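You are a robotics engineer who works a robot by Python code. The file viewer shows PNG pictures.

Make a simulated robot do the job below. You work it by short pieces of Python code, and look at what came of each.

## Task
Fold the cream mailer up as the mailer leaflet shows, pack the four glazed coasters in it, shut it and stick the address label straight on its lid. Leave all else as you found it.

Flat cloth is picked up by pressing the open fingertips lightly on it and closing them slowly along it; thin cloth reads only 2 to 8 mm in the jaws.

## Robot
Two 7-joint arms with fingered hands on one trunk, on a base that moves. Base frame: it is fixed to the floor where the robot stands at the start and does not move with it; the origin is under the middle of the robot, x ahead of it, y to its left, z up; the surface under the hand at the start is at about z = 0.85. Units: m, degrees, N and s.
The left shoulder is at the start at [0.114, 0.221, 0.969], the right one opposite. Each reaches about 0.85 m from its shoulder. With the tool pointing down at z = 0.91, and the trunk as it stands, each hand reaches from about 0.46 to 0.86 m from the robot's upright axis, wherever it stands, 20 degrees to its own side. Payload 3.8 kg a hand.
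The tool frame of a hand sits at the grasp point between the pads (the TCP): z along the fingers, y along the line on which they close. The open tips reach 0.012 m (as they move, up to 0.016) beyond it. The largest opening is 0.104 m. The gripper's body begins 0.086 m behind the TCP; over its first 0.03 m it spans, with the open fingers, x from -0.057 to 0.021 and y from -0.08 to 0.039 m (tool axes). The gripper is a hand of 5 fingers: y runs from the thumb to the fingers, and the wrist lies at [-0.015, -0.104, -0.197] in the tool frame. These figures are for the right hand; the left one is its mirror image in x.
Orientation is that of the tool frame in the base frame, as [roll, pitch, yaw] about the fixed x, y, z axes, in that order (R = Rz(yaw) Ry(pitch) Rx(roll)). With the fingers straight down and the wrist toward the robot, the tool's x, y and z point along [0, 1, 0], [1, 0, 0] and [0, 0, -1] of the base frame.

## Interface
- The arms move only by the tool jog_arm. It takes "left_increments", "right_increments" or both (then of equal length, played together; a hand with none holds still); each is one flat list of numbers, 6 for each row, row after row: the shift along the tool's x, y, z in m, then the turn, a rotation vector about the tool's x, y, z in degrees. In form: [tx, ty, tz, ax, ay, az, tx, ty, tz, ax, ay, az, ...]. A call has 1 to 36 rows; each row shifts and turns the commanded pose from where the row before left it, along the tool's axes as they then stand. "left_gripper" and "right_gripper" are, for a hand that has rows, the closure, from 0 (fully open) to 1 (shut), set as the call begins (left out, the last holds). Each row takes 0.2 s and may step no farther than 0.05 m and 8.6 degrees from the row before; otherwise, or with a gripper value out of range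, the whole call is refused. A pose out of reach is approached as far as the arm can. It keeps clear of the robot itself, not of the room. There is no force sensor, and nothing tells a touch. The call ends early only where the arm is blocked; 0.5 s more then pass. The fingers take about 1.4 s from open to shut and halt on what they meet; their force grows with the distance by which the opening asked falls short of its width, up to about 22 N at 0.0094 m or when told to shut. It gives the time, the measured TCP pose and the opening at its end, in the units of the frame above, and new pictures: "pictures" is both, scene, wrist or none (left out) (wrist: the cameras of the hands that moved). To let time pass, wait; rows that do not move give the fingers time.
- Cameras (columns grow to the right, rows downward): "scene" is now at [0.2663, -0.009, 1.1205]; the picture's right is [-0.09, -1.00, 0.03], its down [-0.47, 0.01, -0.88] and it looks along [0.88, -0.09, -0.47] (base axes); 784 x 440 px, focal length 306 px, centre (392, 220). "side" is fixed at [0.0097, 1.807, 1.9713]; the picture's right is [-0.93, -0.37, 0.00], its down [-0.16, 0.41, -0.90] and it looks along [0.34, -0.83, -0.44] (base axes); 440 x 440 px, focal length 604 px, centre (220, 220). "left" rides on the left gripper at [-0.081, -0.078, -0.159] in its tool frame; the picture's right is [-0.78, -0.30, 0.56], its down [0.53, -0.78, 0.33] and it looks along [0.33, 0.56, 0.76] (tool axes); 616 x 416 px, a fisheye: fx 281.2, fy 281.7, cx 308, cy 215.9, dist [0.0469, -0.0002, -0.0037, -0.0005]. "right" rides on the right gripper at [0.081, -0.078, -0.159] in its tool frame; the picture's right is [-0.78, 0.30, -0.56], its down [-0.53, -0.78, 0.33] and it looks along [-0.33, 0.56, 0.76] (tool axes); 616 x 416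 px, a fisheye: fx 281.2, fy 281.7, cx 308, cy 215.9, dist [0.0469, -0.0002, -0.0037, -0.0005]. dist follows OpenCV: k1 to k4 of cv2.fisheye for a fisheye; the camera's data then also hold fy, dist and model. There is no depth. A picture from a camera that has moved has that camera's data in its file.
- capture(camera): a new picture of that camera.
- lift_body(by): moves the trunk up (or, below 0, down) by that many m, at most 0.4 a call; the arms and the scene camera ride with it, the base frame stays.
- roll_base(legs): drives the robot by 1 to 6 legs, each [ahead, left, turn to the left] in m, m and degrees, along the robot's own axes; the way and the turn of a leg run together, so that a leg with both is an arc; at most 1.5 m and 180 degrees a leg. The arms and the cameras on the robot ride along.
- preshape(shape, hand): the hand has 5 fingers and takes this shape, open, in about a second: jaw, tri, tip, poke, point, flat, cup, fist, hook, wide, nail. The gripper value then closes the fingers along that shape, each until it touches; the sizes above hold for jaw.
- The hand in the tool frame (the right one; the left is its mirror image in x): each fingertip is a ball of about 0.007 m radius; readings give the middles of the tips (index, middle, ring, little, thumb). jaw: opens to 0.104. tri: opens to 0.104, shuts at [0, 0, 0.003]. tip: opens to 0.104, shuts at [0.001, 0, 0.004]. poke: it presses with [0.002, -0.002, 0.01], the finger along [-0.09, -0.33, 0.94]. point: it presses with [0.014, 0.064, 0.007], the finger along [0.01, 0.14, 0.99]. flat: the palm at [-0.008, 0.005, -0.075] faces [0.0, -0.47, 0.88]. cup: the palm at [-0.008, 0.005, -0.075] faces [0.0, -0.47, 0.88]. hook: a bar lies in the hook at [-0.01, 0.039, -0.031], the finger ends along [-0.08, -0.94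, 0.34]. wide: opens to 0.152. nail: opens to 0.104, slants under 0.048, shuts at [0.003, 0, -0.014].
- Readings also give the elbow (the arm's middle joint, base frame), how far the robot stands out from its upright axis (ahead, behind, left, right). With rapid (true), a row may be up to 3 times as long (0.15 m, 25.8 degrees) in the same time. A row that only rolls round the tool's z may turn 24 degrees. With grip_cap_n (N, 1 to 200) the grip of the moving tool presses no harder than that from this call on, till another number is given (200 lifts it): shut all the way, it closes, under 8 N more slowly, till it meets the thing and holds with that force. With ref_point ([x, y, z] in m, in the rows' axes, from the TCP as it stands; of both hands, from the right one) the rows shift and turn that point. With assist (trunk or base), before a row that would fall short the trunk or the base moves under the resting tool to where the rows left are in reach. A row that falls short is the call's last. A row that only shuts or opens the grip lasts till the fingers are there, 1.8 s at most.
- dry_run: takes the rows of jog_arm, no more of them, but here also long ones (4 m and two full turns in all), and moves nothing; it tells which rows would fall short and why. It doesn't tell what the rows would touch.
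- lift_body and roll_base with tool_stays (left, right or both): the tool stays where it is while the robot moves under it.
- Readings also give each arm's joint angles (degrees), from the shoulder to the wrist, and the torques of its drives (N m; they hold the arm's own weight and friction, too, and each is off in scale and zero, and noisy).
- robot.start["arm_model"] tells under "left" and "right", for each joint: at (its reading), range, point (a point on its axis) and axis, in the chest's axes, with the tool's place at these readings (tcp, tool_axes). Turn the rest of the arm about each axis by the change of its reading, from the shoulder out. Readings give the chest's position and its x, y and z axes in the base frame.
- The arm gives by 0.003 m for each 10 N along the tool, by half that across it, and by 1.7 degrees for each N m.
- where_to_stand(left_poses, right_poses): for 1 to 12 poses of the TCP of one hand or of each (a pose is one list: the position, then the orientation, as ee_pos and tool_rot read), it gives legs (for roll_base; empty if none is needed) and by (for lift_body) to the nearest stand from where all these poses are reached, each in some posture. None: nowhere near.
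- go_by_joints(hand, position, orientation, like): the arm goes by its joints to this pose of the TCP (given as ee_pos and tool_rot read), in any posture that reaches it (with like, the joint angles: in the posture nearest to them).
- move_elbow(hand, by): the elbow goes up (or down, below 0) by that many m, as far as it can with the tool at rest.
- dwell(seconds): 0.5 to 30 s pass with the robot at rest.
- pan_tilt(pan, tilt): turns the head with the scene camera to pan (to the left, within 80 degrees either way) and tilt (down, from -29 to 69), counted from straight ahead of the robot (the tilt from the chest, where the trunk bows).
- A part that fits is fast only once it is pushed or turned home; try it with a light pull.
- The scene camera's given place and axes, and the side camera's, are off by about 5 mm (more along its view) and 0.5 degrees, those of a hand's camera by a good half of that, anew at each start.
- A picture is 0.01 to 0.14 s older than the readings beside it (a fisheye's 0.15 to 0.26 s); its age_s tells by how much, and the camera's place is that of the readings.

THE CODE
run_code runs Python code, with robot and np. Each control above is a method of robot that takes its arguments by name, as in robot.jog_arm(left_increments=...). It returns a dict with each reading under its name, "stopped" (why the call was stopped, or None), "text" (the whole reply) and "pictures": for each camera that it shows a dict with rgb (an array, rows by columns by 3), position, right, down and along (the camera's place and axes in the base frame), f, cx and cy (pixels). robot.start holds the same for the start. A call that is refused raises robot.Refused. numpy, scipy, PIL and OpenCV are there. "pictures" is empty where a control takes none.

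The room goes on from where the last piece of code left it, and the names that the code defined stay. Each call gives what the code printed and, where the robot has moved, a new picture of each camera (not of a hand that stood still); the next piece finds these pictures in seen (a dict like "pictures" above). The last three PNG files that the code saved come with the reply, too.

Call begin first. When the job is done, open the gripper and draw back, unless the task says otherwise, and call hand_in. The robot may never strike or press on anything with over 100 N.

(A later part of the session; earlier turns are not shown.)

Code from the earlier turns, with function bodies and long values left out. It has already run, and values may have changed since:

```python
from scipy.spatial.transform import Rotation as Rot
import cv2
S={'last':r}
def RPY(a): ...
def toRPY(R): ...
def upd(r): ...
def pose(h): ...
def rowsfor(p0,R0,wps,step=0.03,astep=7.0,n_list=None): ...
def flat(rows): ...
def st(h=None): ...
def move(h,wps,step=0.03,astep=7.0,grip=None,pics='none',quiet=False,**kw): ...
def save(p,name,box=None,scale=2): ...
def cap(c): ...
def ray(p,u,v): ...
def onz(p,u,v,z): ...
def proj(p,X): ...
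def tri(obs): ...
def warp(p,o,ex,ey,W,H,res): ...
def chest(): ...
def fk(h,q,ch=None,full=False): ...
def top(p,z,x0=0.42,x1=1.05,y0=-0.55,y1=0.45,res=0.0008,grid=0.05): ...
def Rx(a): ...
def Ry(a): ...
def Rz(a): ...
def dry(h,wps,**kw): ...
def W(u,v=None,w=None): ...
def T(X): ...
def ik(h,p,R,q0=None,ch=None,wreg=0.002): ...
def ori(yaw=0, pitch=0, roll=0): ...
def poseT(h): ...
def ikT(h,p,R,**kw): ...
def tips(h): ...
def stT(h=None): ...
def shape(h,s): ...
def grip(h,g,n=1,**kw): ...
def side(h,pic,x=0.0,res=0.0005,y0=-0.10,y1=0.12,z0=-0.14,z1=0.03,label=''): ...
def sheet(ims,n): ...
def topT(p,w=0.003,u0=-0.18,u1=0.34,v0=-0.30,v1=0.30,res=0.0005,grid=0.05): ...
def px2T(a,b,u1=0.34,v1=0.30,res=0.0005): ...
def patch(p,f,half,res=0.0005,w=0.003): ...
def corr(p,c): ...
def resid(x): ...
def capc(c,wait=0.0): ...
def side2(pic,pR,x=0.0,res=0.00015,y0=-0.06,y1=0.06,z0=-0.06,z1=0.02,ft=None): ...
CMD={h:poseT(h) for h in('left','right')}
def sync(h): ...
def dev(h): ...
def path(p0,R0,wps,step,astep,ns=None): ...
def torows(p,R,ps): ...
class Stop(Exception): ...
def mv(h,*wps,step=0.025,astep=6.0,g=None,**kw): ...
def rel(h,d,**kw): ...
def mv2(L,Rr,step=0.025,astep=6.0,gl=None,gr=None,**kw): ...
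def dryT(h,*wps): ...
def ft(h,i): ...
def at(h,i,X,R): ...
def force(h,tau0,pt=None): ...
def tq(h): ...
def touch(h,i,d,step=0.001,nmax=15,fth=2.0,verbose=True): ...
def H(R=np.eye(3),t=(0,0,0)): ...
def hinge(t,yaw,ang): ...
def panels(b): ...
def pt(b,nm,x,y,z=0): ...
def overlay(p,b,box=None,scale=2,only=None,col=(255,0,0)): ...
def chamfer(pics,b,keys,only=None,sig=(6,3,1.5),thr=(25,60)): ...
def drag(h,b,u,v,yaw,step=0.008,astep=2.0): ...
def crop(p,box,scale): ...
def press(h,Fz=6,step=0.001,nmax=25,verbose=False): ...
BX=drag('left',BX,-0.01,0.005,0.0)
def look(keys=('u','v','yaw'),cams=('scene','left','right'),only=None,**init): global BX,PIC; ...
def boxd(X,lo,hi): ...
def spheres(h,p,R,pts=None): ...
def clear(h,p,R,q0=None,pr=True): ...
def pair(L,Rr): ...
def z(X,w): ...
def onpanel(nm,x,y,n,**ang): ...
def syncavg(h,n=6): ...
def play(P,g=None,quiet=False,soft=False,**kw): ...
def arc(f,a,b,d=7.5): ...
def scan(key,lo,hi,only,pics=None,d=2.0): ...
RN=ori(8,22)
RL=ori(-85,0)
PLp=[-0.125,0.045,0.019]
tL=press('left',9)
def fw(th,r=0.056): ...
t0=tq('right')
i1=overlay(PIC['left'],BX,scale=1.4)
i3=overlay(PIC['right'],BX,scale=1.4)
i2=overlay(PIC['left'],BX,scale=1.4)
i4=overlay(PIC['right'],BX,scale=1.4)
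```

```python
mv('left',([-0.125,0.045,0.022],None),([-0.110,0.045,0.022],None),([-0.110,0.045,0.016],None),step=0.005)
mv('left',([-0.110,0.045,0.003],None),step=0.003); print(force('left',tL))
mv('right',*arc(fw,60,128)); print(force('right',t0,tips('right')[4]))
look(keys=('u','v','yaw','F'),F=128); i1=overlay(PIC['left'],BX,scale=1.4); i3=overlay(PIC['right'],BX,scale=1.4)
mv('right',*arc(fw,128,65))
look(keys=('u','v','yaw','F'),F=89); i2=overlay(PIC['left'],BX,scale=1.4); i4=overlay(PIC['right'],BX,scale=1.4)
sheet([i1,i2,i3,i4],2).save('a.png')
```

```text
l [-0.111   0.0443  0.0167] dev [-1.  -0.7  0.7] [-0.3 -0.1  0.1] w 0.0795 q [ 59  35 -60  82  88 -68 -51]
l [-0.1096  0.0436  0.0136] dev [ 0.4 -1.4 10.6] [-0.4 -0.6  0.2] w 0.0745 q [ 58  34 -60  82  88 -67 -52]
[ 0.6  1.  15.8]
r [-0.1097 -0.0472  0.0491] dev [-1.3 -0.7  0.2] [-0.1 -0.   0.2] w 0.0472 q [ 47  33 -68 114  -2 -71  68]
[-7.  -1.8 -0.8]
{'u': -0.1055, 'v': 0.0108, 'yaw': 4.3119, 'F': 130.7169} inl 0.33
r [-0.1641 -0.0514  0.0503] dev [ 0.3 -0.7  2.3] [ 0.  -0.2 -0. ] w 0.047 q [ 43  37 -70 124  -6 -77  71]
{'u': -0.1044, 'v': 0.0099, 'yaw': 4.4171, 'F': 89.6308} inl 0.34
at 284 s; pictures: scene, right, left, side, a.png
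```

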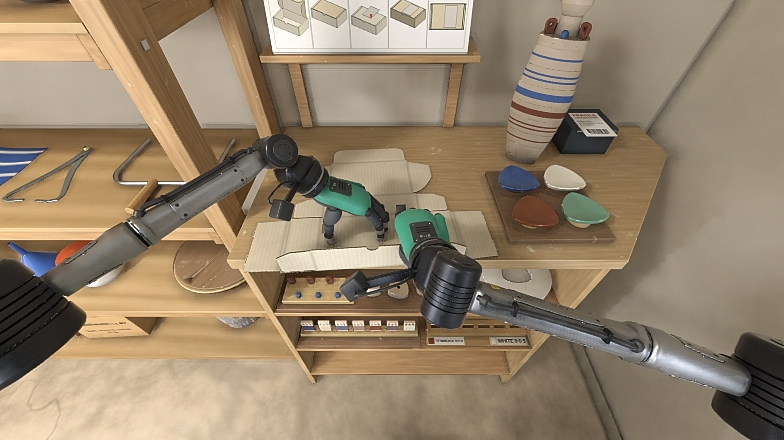

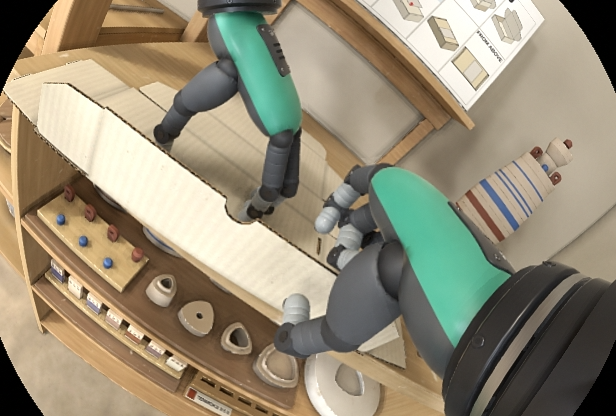

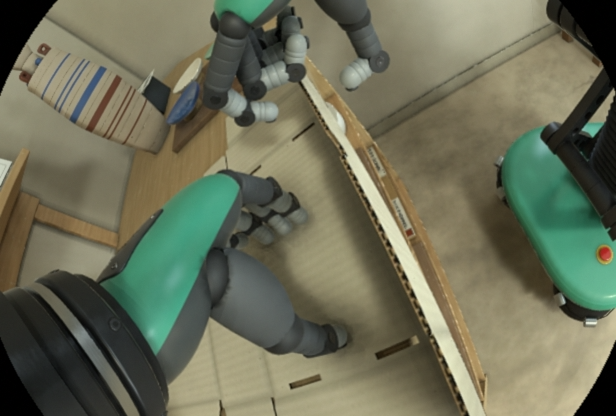

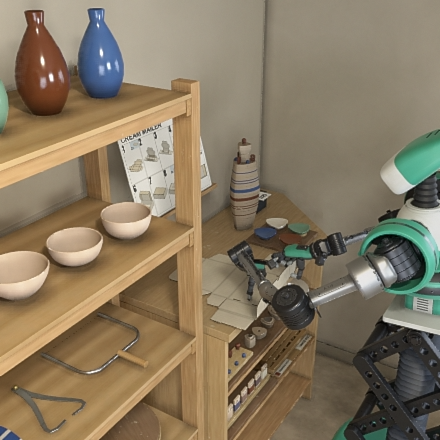

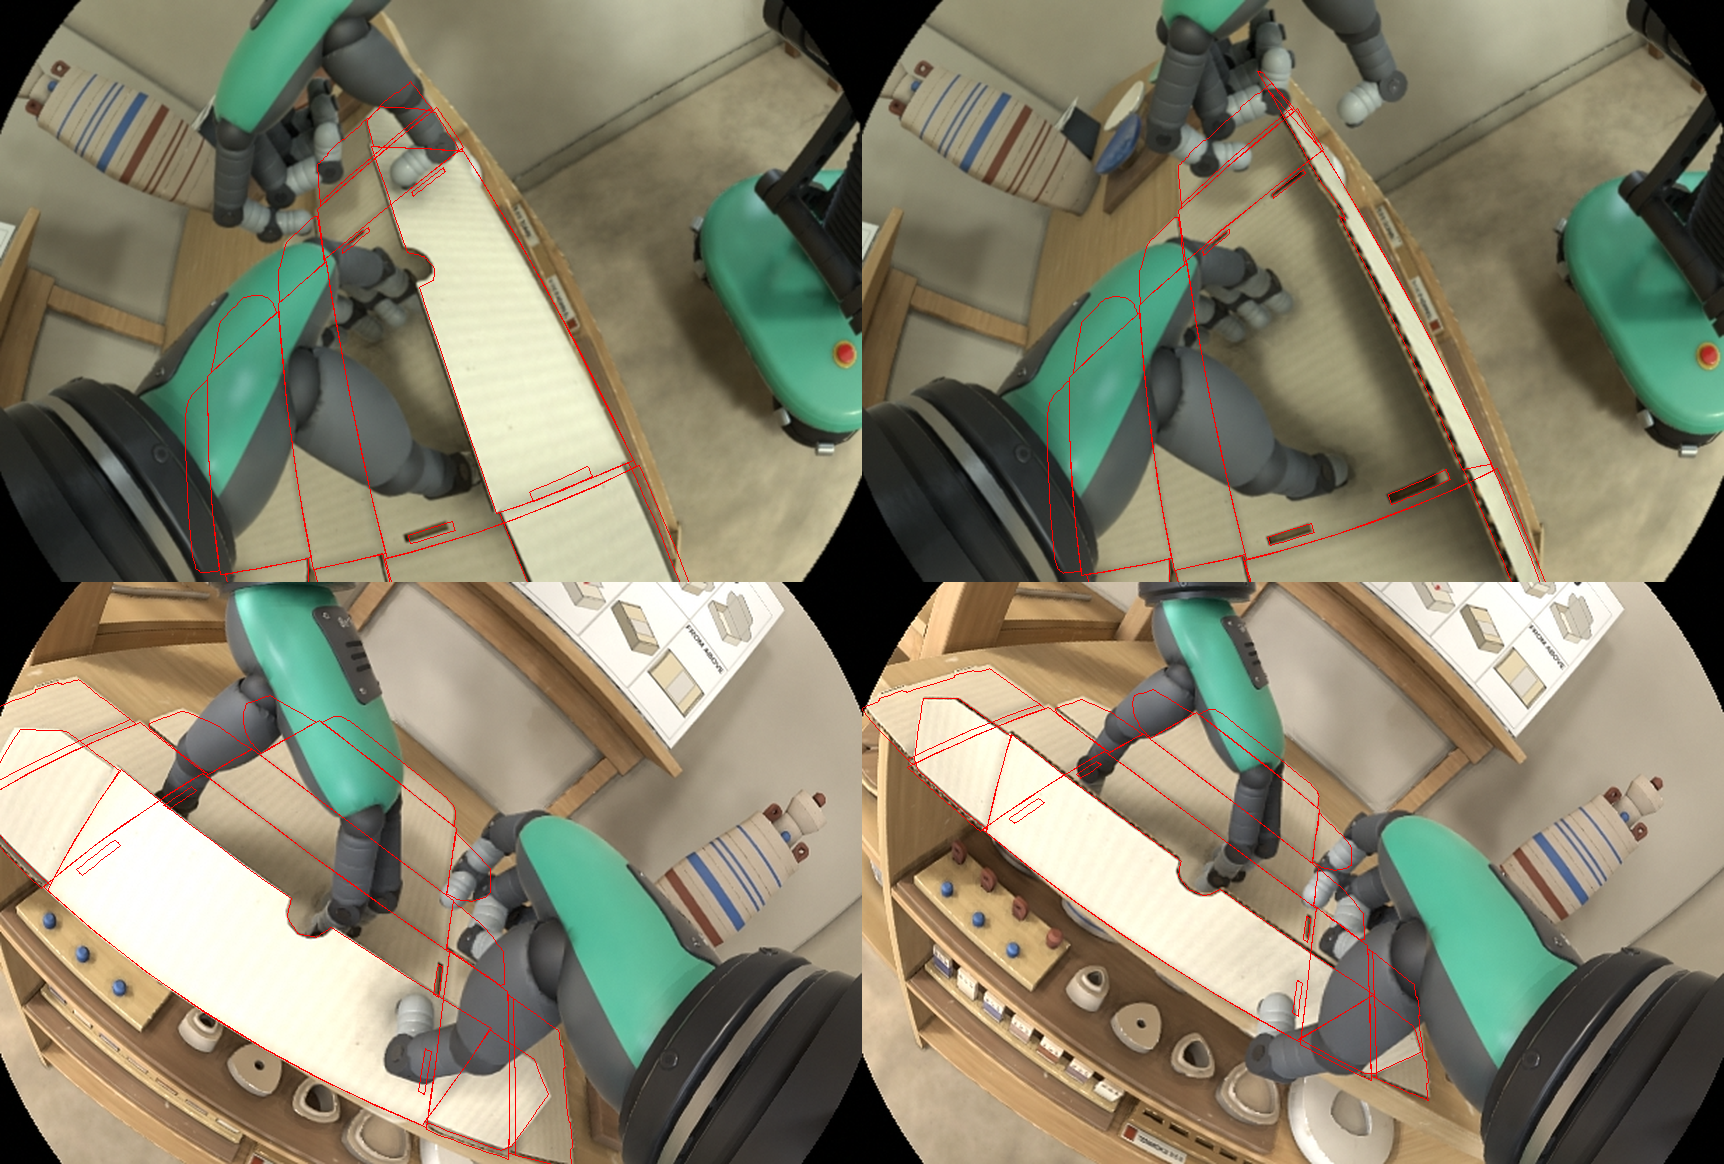

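```python
mv('right',(CMD['right'][0]+[0,0,0.05],None),([-0.13,-0.22,0.15],ori(30,15)))
mv('left',([-0.110,0.045,0.03],None),([-0.120,0.04,0.095],None),step=0.015)
Pw=onpanel('F',0.036,0.005,0); RL=ori(BX['yaw'],0)
clear('left',Pw,RL)
mv('left',(z(Pw,0.095),RL),g=0.6)
look(keys=('u','v','yaw','F'))
Pw=onpanel('F',0.036,0.005,0); RL=ori(BX['yaw'],0)
mv('left',(z(Pw,0.07),RL),(Pw,RL),step=0.015)
shape('right','flat'); print(S['right_fingertips'])
look(keys=None); overlay(PIC['left'],BX).save('a.png')
```

```text
r [-0.1321 -0.2237  0.15  ] dev [-2.1 -3.7  0. ] [0.1 0.1 0.1] w 0.047 q [ 53  75 -52 124  62 -44  23]
l [-0.1221  0.0415  0.0931] dev [-2.1  1.5 -1.9] [ 0.  -0.2  0.1] w 0.077 q [ 64  37 -58  90  90 -74 -43]
l q [ 41  24 -57 115  11 -97  63] err 0.0 0.0 elb [-0.42  0.29  0.14] {'shelf': 0.271, 'ledge': 0.365, 'leaf': 0.398, 'vase': 0.39, 'coast': 0.242, 'table': 0.025}
l [-0.1711 -0.0005  0.0957] dev [-0.1 -0.2  0.7] [-0.4 -0.1 -0. ] w 0.0418 q [  60   30  -66  119   27 -100   74]
{'u': -0.1066, 'v': 0.0108, 'yaw': 4.4913, 'F': 90.202} inl 0.44
l [-0.1741  0.0011  0.0381] dev [-1.3  0.5  0.6] [-0.3 -0.1 -0.2] w 0.0418 q [ 55  31 -71 116  22 -92  76]
[[0.0113, 0.0943, -0.0222], [-0.0107, 0.0999, -0.0132], [-0.0331, 0.0894, -0.0156], [-0.0562, 0.0665, -0.0263], [0.049, 0.0505, -0.0444]]
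at 296 s; pictures: scene, right, left, side, a.png
```

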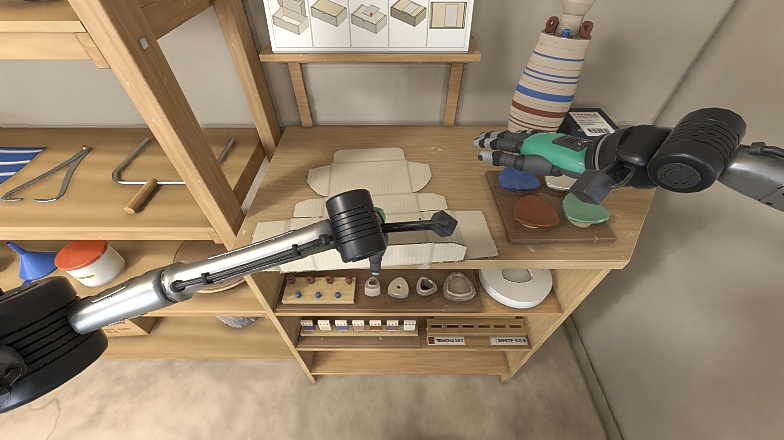

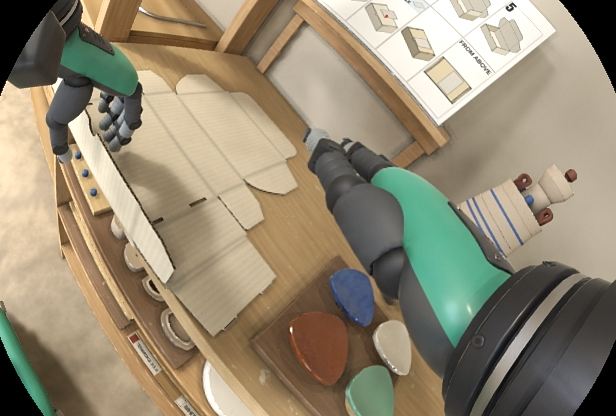

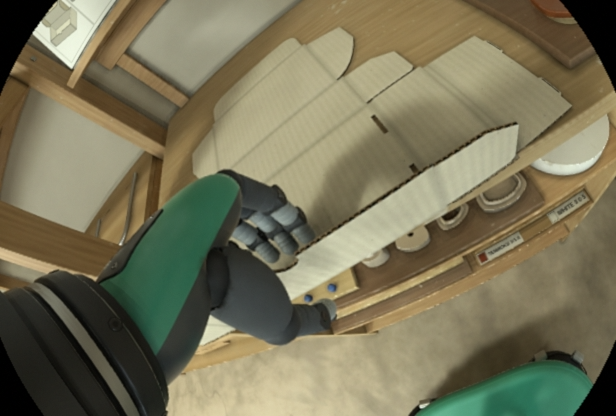

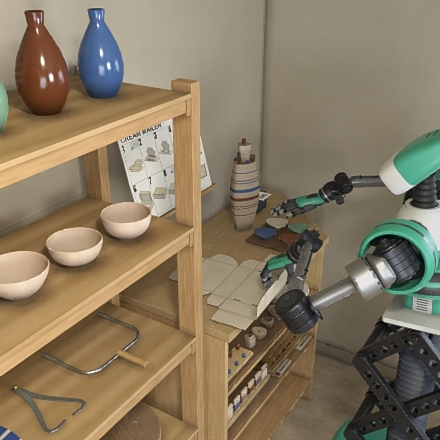

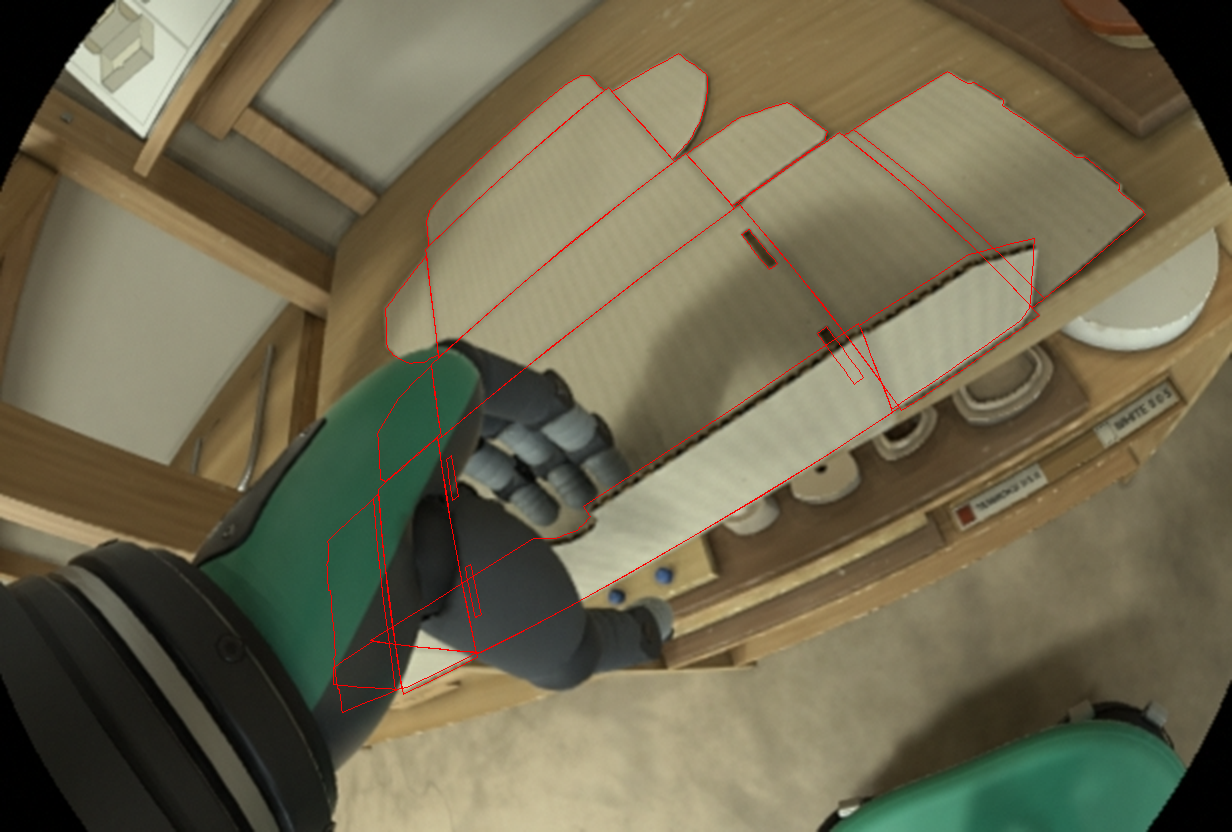

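```python
grip('left',1.0,grip_cap_n=20); print(S['left_width'],S['left_fingertips'])
BX=drag('left',BX,-0.087,0.022,0.0)
look(keys=('u','v','yaw','F')); overlay(PIC['right'],BX).save('a.png')
```

```text
0.0002 [[-0.0062, 0.006, 0.0041], [0.0115, 0.0071, 0.0045], [0.0269, 0.0059, 0.0006], [0.0428, 0.0025, -0.0119], [0.001, -0.0079, 0.0026]]
l [-0.1528  0.0177  0.0379] dev [1.1 0.7 0.4] [-0.1 -0.  -0. ] w 0.0002 q [ 56  34 -69 114  25 -87  70]
{'u': -0.0893, 'v': 0.0313, 'yaw': -0.5515, 'F': 107.1621} inl 0.24
at 299 s; pictures: scene, left, side, a.png
```

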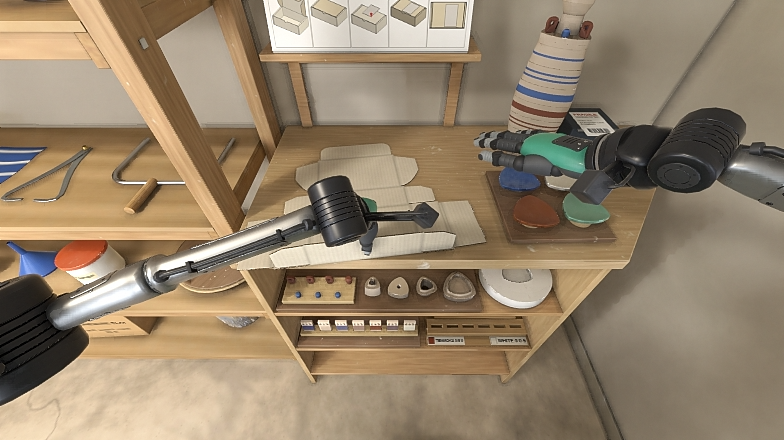

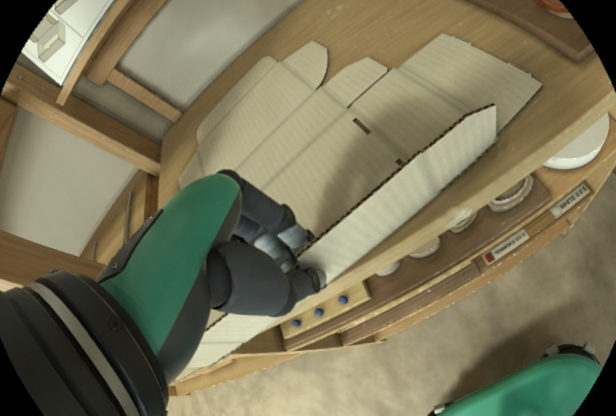

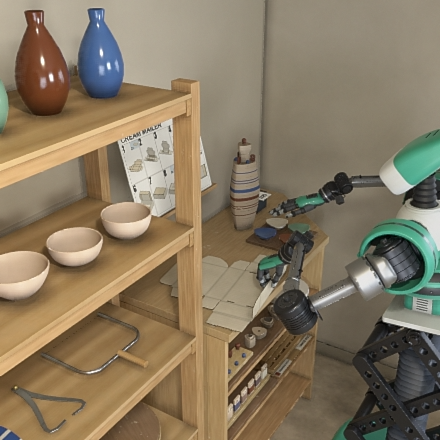

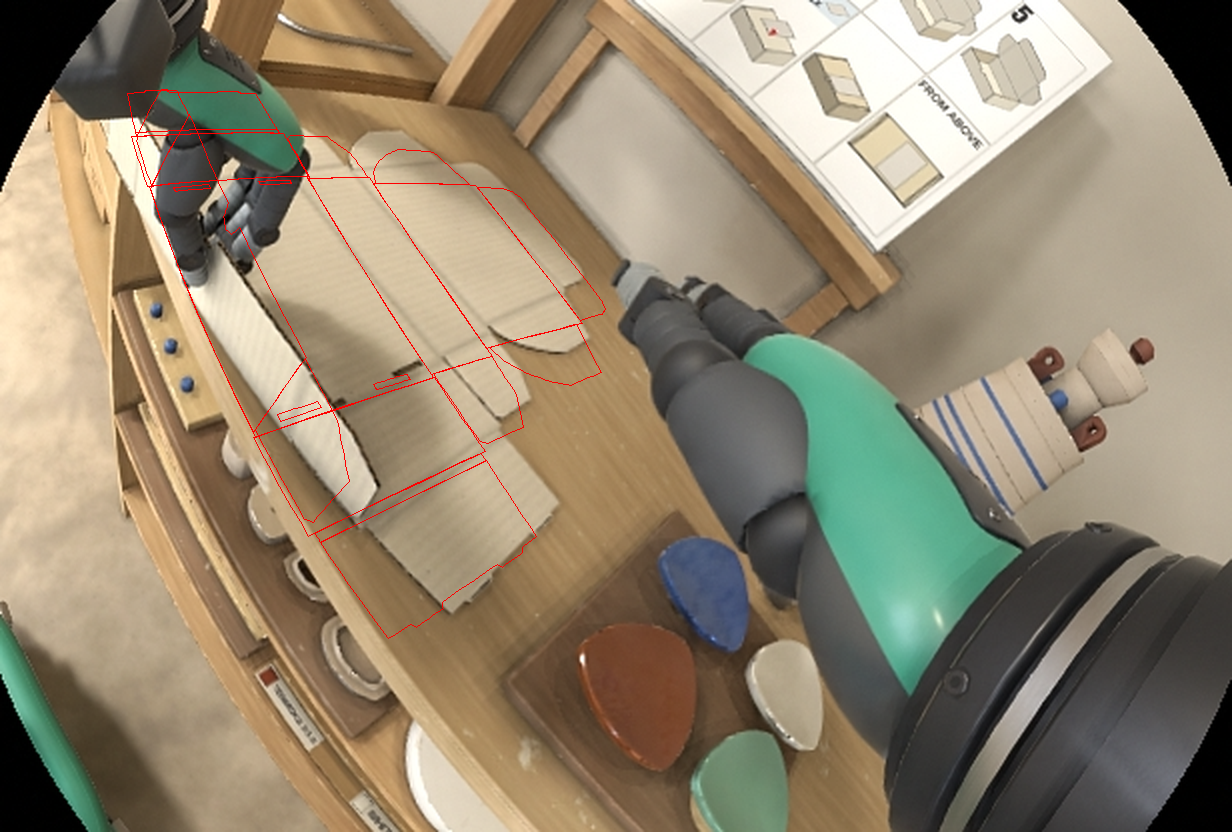

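```python
def score(b,pics=None,only=None,DT=None):
    from scipy.ndimage import map_coordinates
    Qs=[]
    for nm,(M,poly) in panels(b).items():
        if only and nm not in only: continue
        A=np.array(poly+[poly[0]]); A=np.concatenate([np.linspace(A[i],A[i+1],max(2,int(np.linalg.norm(A[i+1]-A[i])/0.004)),endpoint=False) for i in range(len(A)-1)])
        Qs.append(A@M[:3,:2].T+M[:3,3])
    Q=W(np.concatenate(Qs)); s=0
    for p in pics:
        if 'DT' not in p:
            g=cv2.GaussianBlur(cv2.resize(cv2.cvtColor(p['rgb'],cv2.COLOR_RGB2GRAY),None,fx=2,fy=2,interpolation=cv2.INTER_CUBIC),(0,0),1.5)
            p['DT']=cv2.distanceTransform(255-cv2.Canny(g,25,60),cv2.DIST_L2,5)/2
        uv=proj(p,Q)*2+0.5; s+=np.exp(-(map_coordinates(p['DT'],[uv[:,1],uv[:,0]],order=1,mode='constant',cval=20)/2.0)**2).mean()
    return s/len(pics)
def refit(rng,only=None,n=600,pics=None):
    global BX
    import io,contextlib
    pics=pics or list(PIC.values()); rs=np.random.RandomState(0); keys=list(rng)
    c=[dict(BX,**{k:BX[k]+rs.uniform(-1,1)*r_ for k,r_ in rng.items()}) for _ in range(n)]+[BX]
    c.sort(key=lambda b:-score(b,pics,only)); out=[]
    with contextlib.redirect_stdout(io.StringIO()):
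        for b in c[:4]: out.append(chamfer(pics,b,keys,only=only,sig=(3,1.5)))
    BX=max(out,key=lambda b:score(b,pics,only)); print({k:BX[k] for k in keys},'score',round(score(BX,pics,only),2))
BX.update(u=-0.087,v=0.028,yaw=6,F=90)
refit(dict(u=0.01,v=0.01,yaw=4,F=4))
BX=drag('left',BX,-0.087,0.022,0.0)
look(keys=None); refit(dict(u=0.005,v=0.005,yaw=2,F=3),n=200); overlay(PIC['right'],BX).save('a.png'); print(CMD['left'][0],toRPY(CMD['left'][1]))
```

```text
{'u': -0.0877, 'v': 0.0296, 'yaw': 8.298, 'F': 86.4587} score 0.5
l [-0.1552  0.0193  0.0372] dev [-0.9  0.2 -0.3] [-0.  -0.2  0.2] w 0.0002 q [ 56  37 -69 116  28 -80  62]
{'u': -0.0876, 'v': 0.0294, 'yaw': -1.3356, 'F': 76.5883} score 0.32
[-0.15429876  0.01908212  0.03749978] [-180.       0.      81.702]
at 301 s; pictures: scene, left, side, a.png
```

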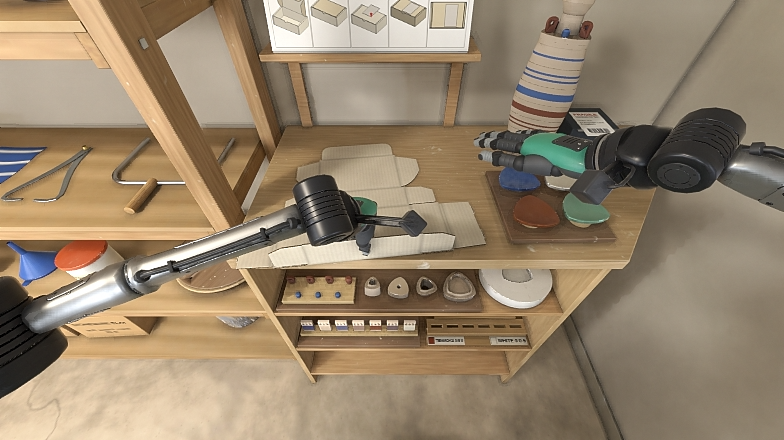

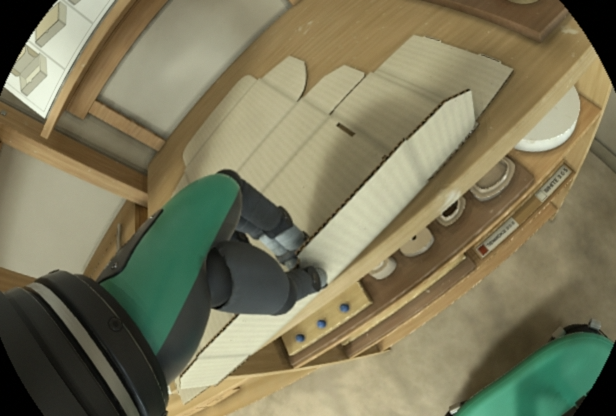

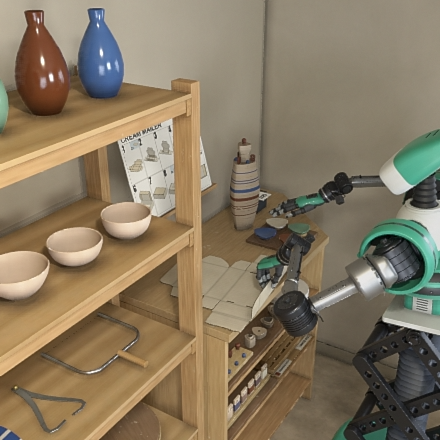

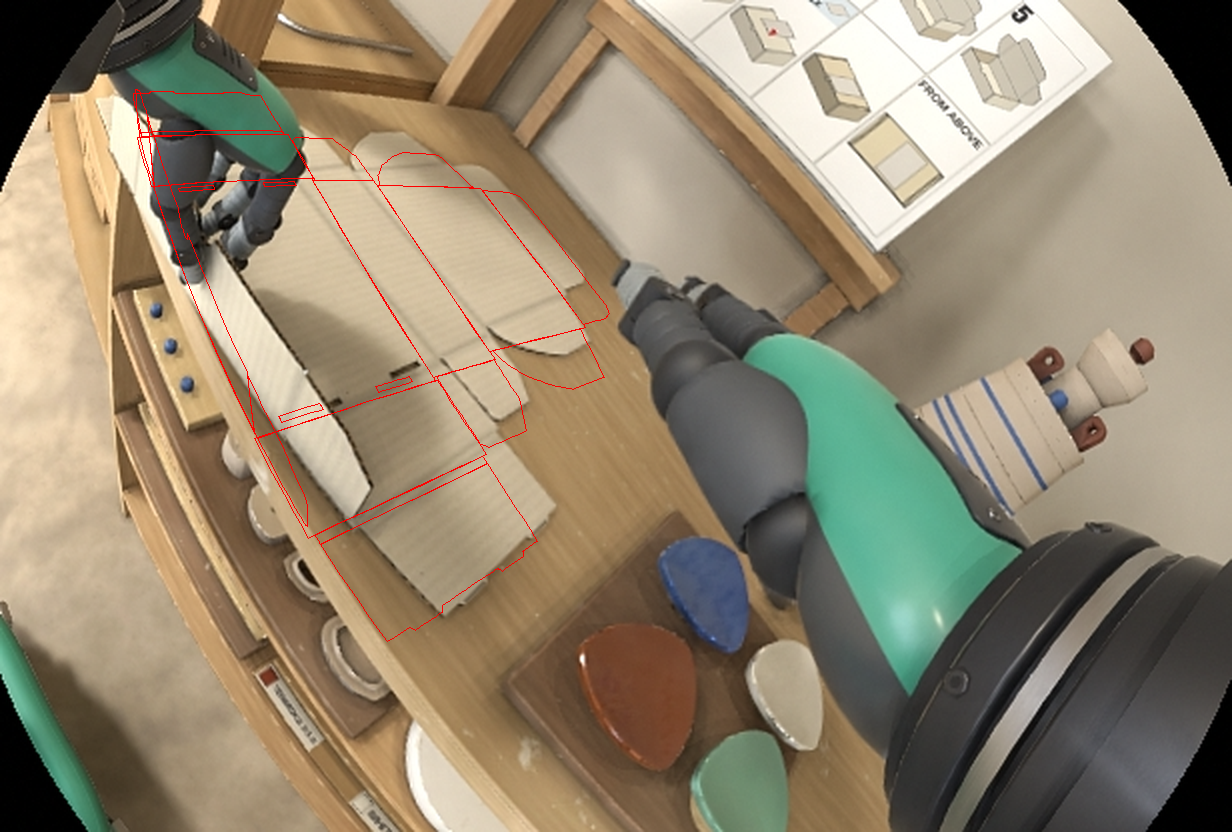

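```python
BX.update(u=-0.088,v=0.029,yaw=8,F=86); refit(dict(u=0.004,v=0.004,yaw=2,F=4),n=150)
print(S['left_fingertips'],S['left_width'])
def rotabout(pR,c,axis,ang):
    dR=Rot.from_rotvec(np.array(axis,float)/np.linalg.norm(axis)*np.radians(ang)).as_matrix(); return (c+dR@(pR[0]-c),dR@pR[1])
L0=CMD['left']; c=pt(BX,'base',-0.067,0); ax=Rz(BX['yaw'])@[0,-1,0]
def tilt(a): 
    p,R=rotabout(L0,c,ax,a); return (p+[0,0,0.002*min(1,a/10)],R)
clear('left',*tilt(25))
mv('left',*arc(tilt,0,22,3))
look(keys=None); refit(dict(u=0.006,v=0.006,yaw=4,F=10,ry=12,w=0.012,rx=3),n=1200); overlay(PIC['right'],BX).save('a.png');print(S['left_fingertips'],S['left_width'])
```

```text
{'u': -0.0883, 'v': 0.0301, 'yaw': 7.4708, 'F': 87.1005} score 0.5
[[-0.0038, 0.0074, 0.0044], [0.0091, 0.0038, 0.0041], [0.0269, 0.0035, -0.0013], [0.0422, 0.0008, -0.0124], [-0.0021, -0.006, 0.0026]] 0.0002
l q [ 49  40 -80 125 -10 -80  74] err 0.0 0.0 elb [-0.42  0.36  0.18] {'shelf': 0.271, 'ledge': 0.4, 'leaf': 0.433, 'vase': 0.426, 'coast': 0.269, 'table': 0.026}
l [-0.1683  0.0183  0.0365] dev [-0.6  1.  -0.4] [-0.  -0.   0.2] w 0.0002 q [ 51  40 -79 125  -5 -80  74]
{'u': -0.0944, 'v': 0.0319, 'yaw': 6.7423, 'F': 74.6013, 'ry': -0.2074, 'w': 0.0024, 'rx': 0.1081} score 0.53
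[[-0.0046, 0.0075, 0.0036], [0.0133, 0.0047, 0.0043], [0.0269, 0.0035, -0.0013], [0.0422, 0.0008, -0.0124], [-0.0005, -0.0053, 0.0023]] 0.0002
at 304 s; pictures: scene, left, side, a.png
```

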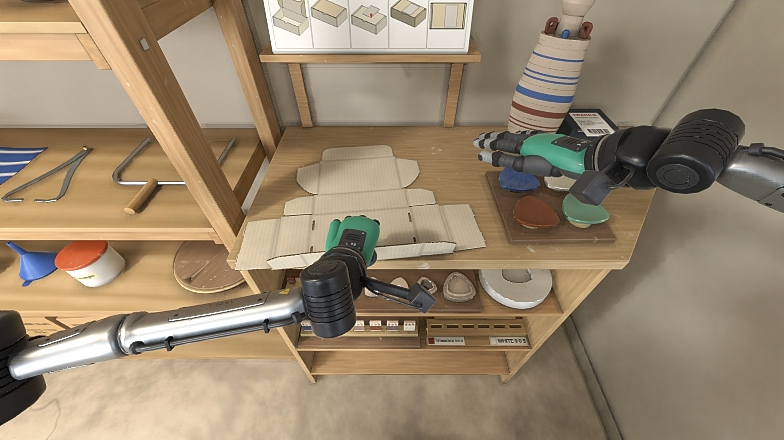

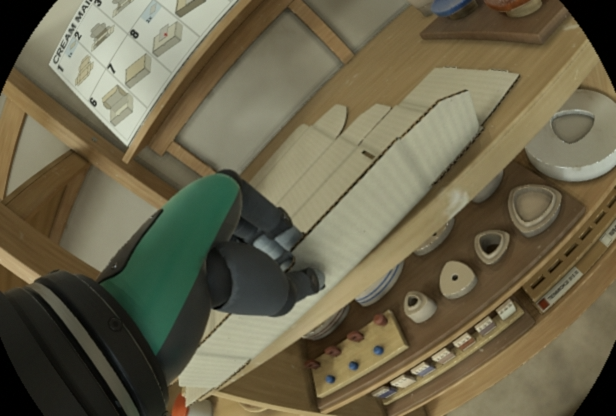

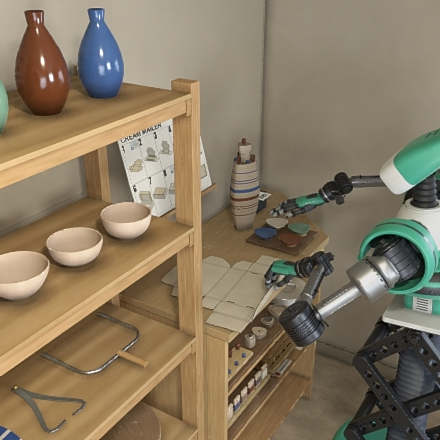

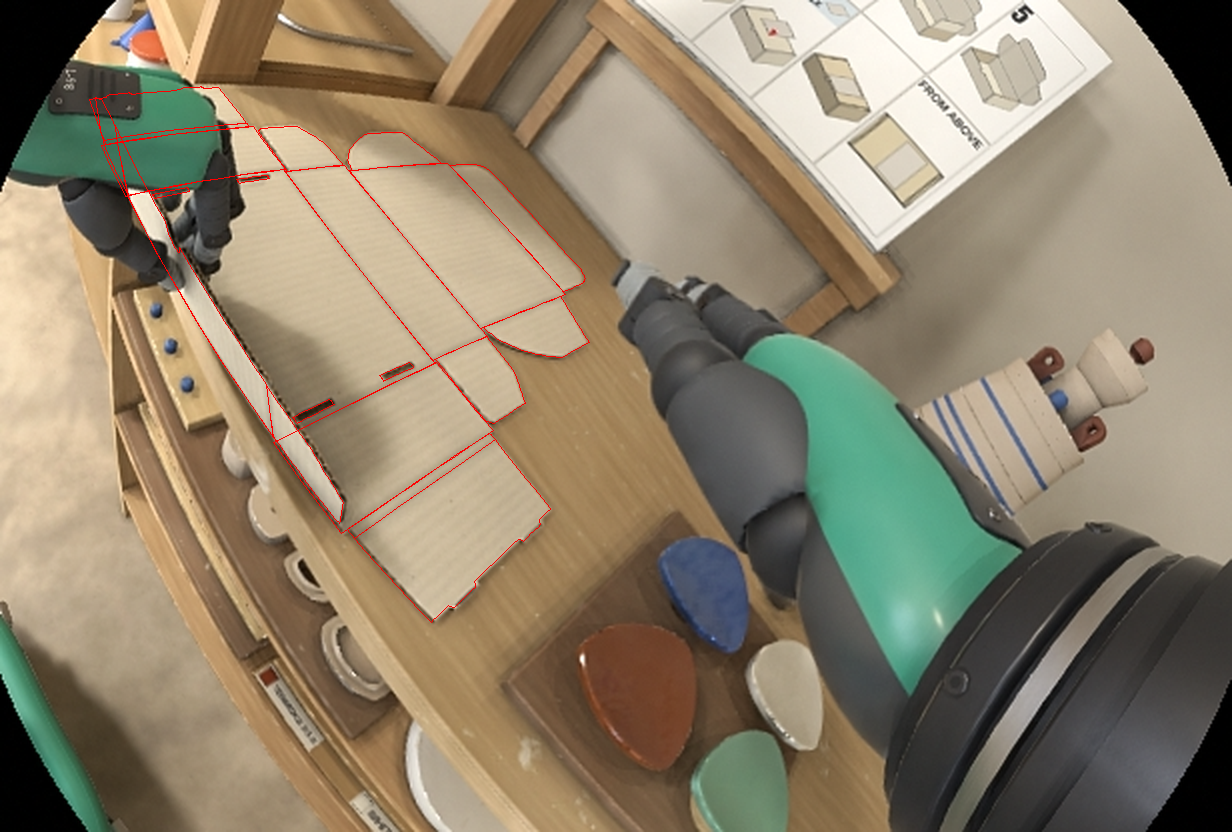

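```python
def tilt(a): 
    p,R=rotabout(L0,c,ax,a); return (p+[0.0003*max(0,a-22),0,0.002*min(1,a/10)],R)
clear('left',*tilt(40))
mv('left',*arc(tilt,22,38,3),g=1.0,grip_cap_n=200)
look(keys=None); refit(dict(u=0.006,v=0.006,yaw=4,F=10,ry=12,w=0.012,rx=3),n=1200); overlay(PIC['right'],BX).save('a.png');print(S['left_fingertips'],S['left_width'])
```

```text
l q [ 47  39 -89 122 -34 -81  82] err 0.0 0.0 elb [-0.43  0.35  0.17] {'shelf': 0.275, 'ledge': 0.411, 'leaf': 0.45, 'vase': 0.426, 'coast': 0.268, 'table': 0.022}
l [-0.172   0.0153  0.0323] dev [-0.5 -0.9  0.4] [-0.2 -0.  -0.2] w 0.0002 q [ 46  40 -86 123 -31 -80  81]
{'u': -0.0912, 'v': 0.0284, 'yaw': 6.2223, 'F': 61.1215, 'ry': -0.4, 'w': 0.0022, 'rx': 0.0625} score 0.48
[[-0.0024, 0.0068, 0.0042], [0.0099, 0.0049, 0.0013], [0.0276, 0.0015, -0.0021], [0.0416, 0.0008, -0.0132], [0.0012, -0.0062, 0.0027]] 0.0002
at 306 s; pictures: scene, left, side, a.png
```

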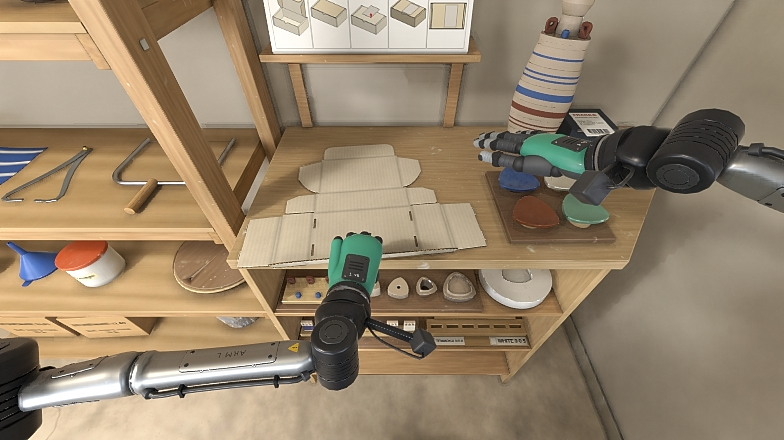

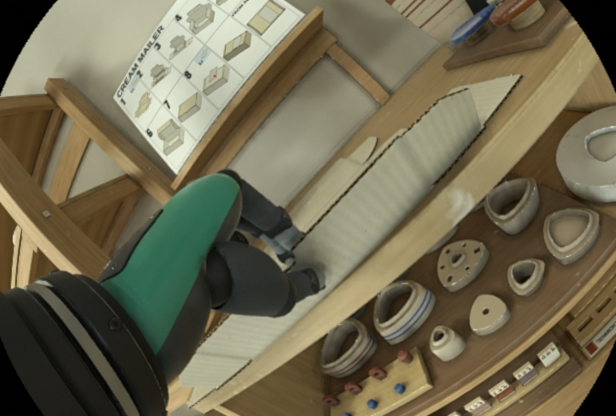

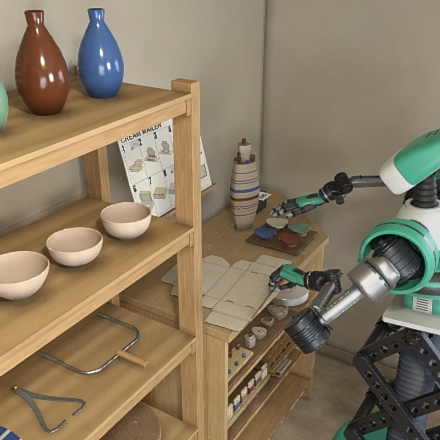

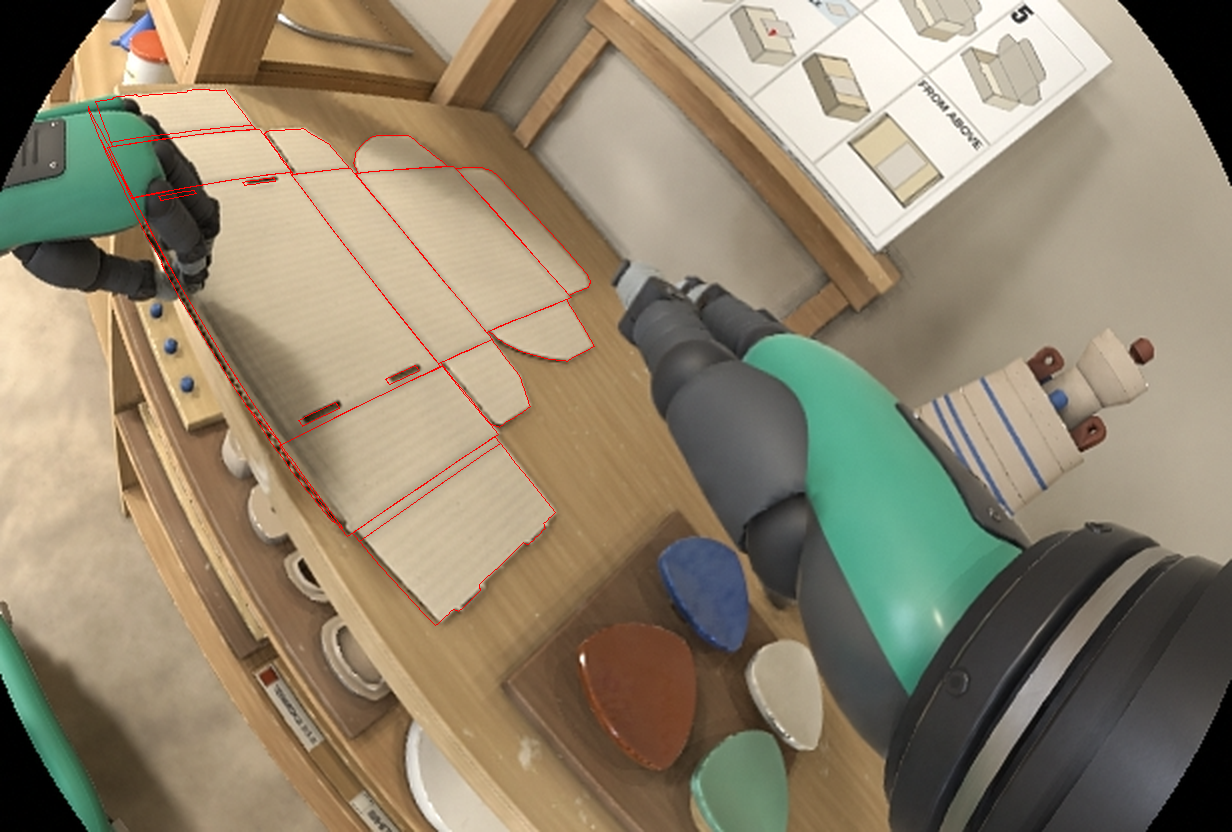

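```python
mv('left',*arc(tilt,38,28,3))
mv('left',tilt(20),g=0.55); grip('left',0.55)
look(keys=None); BX.update(F=80,w=0.0015,ry=0,rx=0); refit(dict(u=0.004,v=0.004,yaw=2,F=14),n=400); overlay(PIC['right'],BX).save('a.png')
```

```text
l [-0.1693  0.0163  0.0354] dev [ 0.  -0.6  0.1] [-0.2 -0.1 -0.1] w 0.0002 q [ 49  40 -82 125 -15 -80  76]
l [-0.1673  0.0187  0.0382] dev [-0.8  1.2  0.8] [-0.1 -0.2 -0.1] w 0.0047 q [ 51  40 -78 125  -2 -80  72]
{'u': -0.0929, 'v': 0.0251, 'yaw': 2.3881, 'F': 74.9068} score 0.49
at 310 s; pictures: scene, left, side, a.png
```

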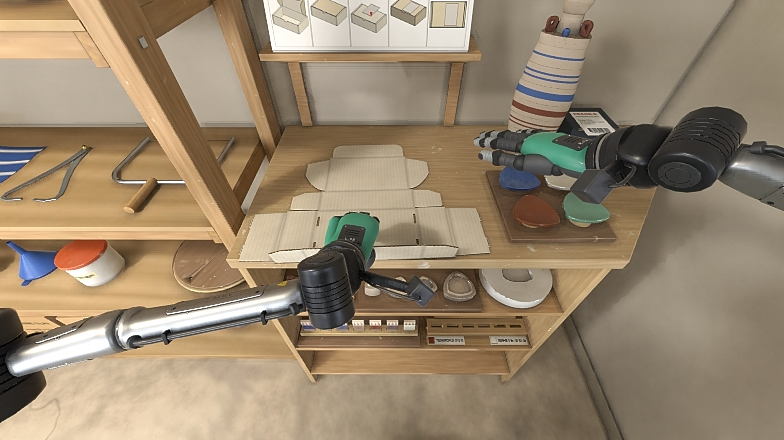

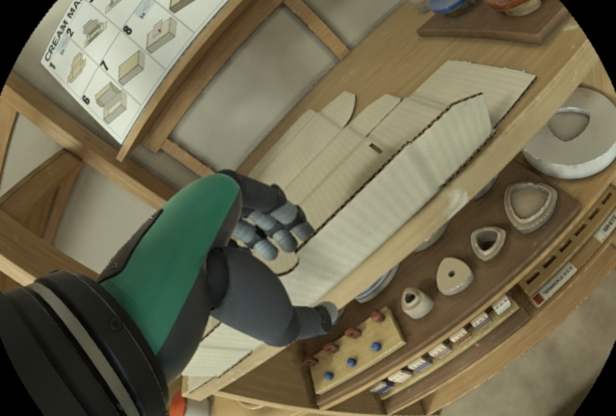

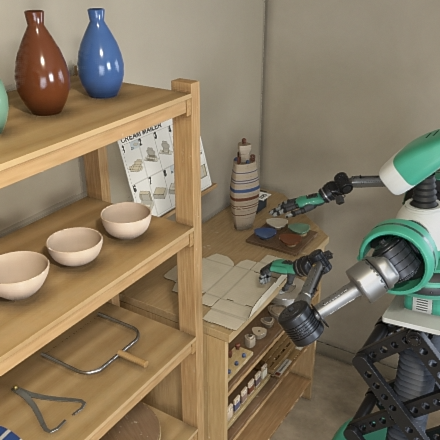

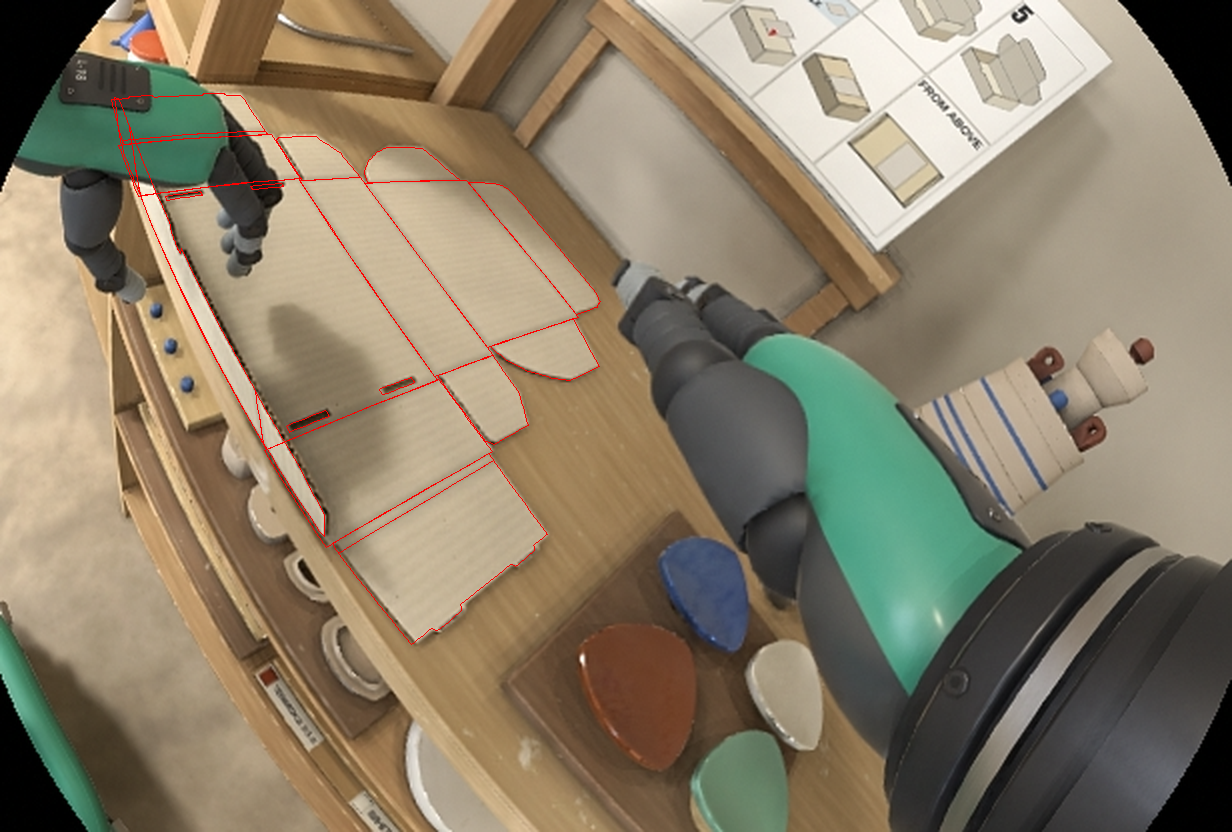

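```python
Pw=onpanel('F',0.036,0.008,0); RL=ori(BX['yaw']-6,18)
mv('left',(Pw,RL)); grip('left',1.0)
look(keys=None); refit(dict(u=0.004,v=0.004,yaw=3,F=6),n=200)
d=np.array([-0.123-BX['u'],0,0]); rel('left',d,step=0.008); BX['u']=-0.123
look(keys=None); refit(dict(u=0.004,v=0.004,yaw=3,F=6),n=200)
L0=CMD['left']; c=np.array([-0.158,0,0.0]); ax=np.array([0,-1,0.])
def saw(a): return rotabout(L0,c,ax,a)
clear('left',*saw(16))
mv('left',*arc(saw,0,15,2.5))
look(keys=None); BX.update(ry=-10,w=0.008,B=-4,lid=-2); refit(dict(u=0.006,v=0.006,yaw=4,F=10,ry=8,w=0.007,rx=3,B=4),n=1500); overlay(PIC['right'],BX).save('a.png')
```

```text
l [-0.1703  0.0142  0.0353] dev [-1.4  0.2 -1. ] [-0.  -0.1 -0.1] w 0.0457 q [ 49  40 -75 125  -1 -80  77]
{'u': -0.0951, 'v': 0.0269, 'yaw': 4.5553, 'F': 77.2133} score 0.49
l [-0.1988  0.0146  0.0369] dev [-2.1  0.7  0.6] [-0.  -0.2 -0.2] w 0.0 q [ 48  41 -78 130  -4 -84  78]
{'u': -0.127, 'v': 0.0356, 'yaw': 11.0867, 'F': 76.2944} score 0.51
l q [ 43  42 -87 128 -31 -82  88] err 0.0 0.0 elb [-0.45  0.36  0.16] {'shelf': 0.288, 'ledge': 0.444, 'leaf': 0.482, 'vase': 0.448, 'coast': 0.274, 'table': 0.037}
l [-0.2062  0.0136  0.0254] dev [-1.3 -0.3  0.4] [ 0.2  0.2 -0.3] w 0.0 q [ 42  42 -86 128 -30 -82  87]
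{'u': -0.1271, 'v': 0.0315, 'yaw': 8.2669, 'F': 75.0591, 'ry': -13.4081, 'w': 0.0095, 'rx': -2.0699, 'B': -1.2893} score 0.48
at 317 s; pictures: scene, left, side, a.png
```

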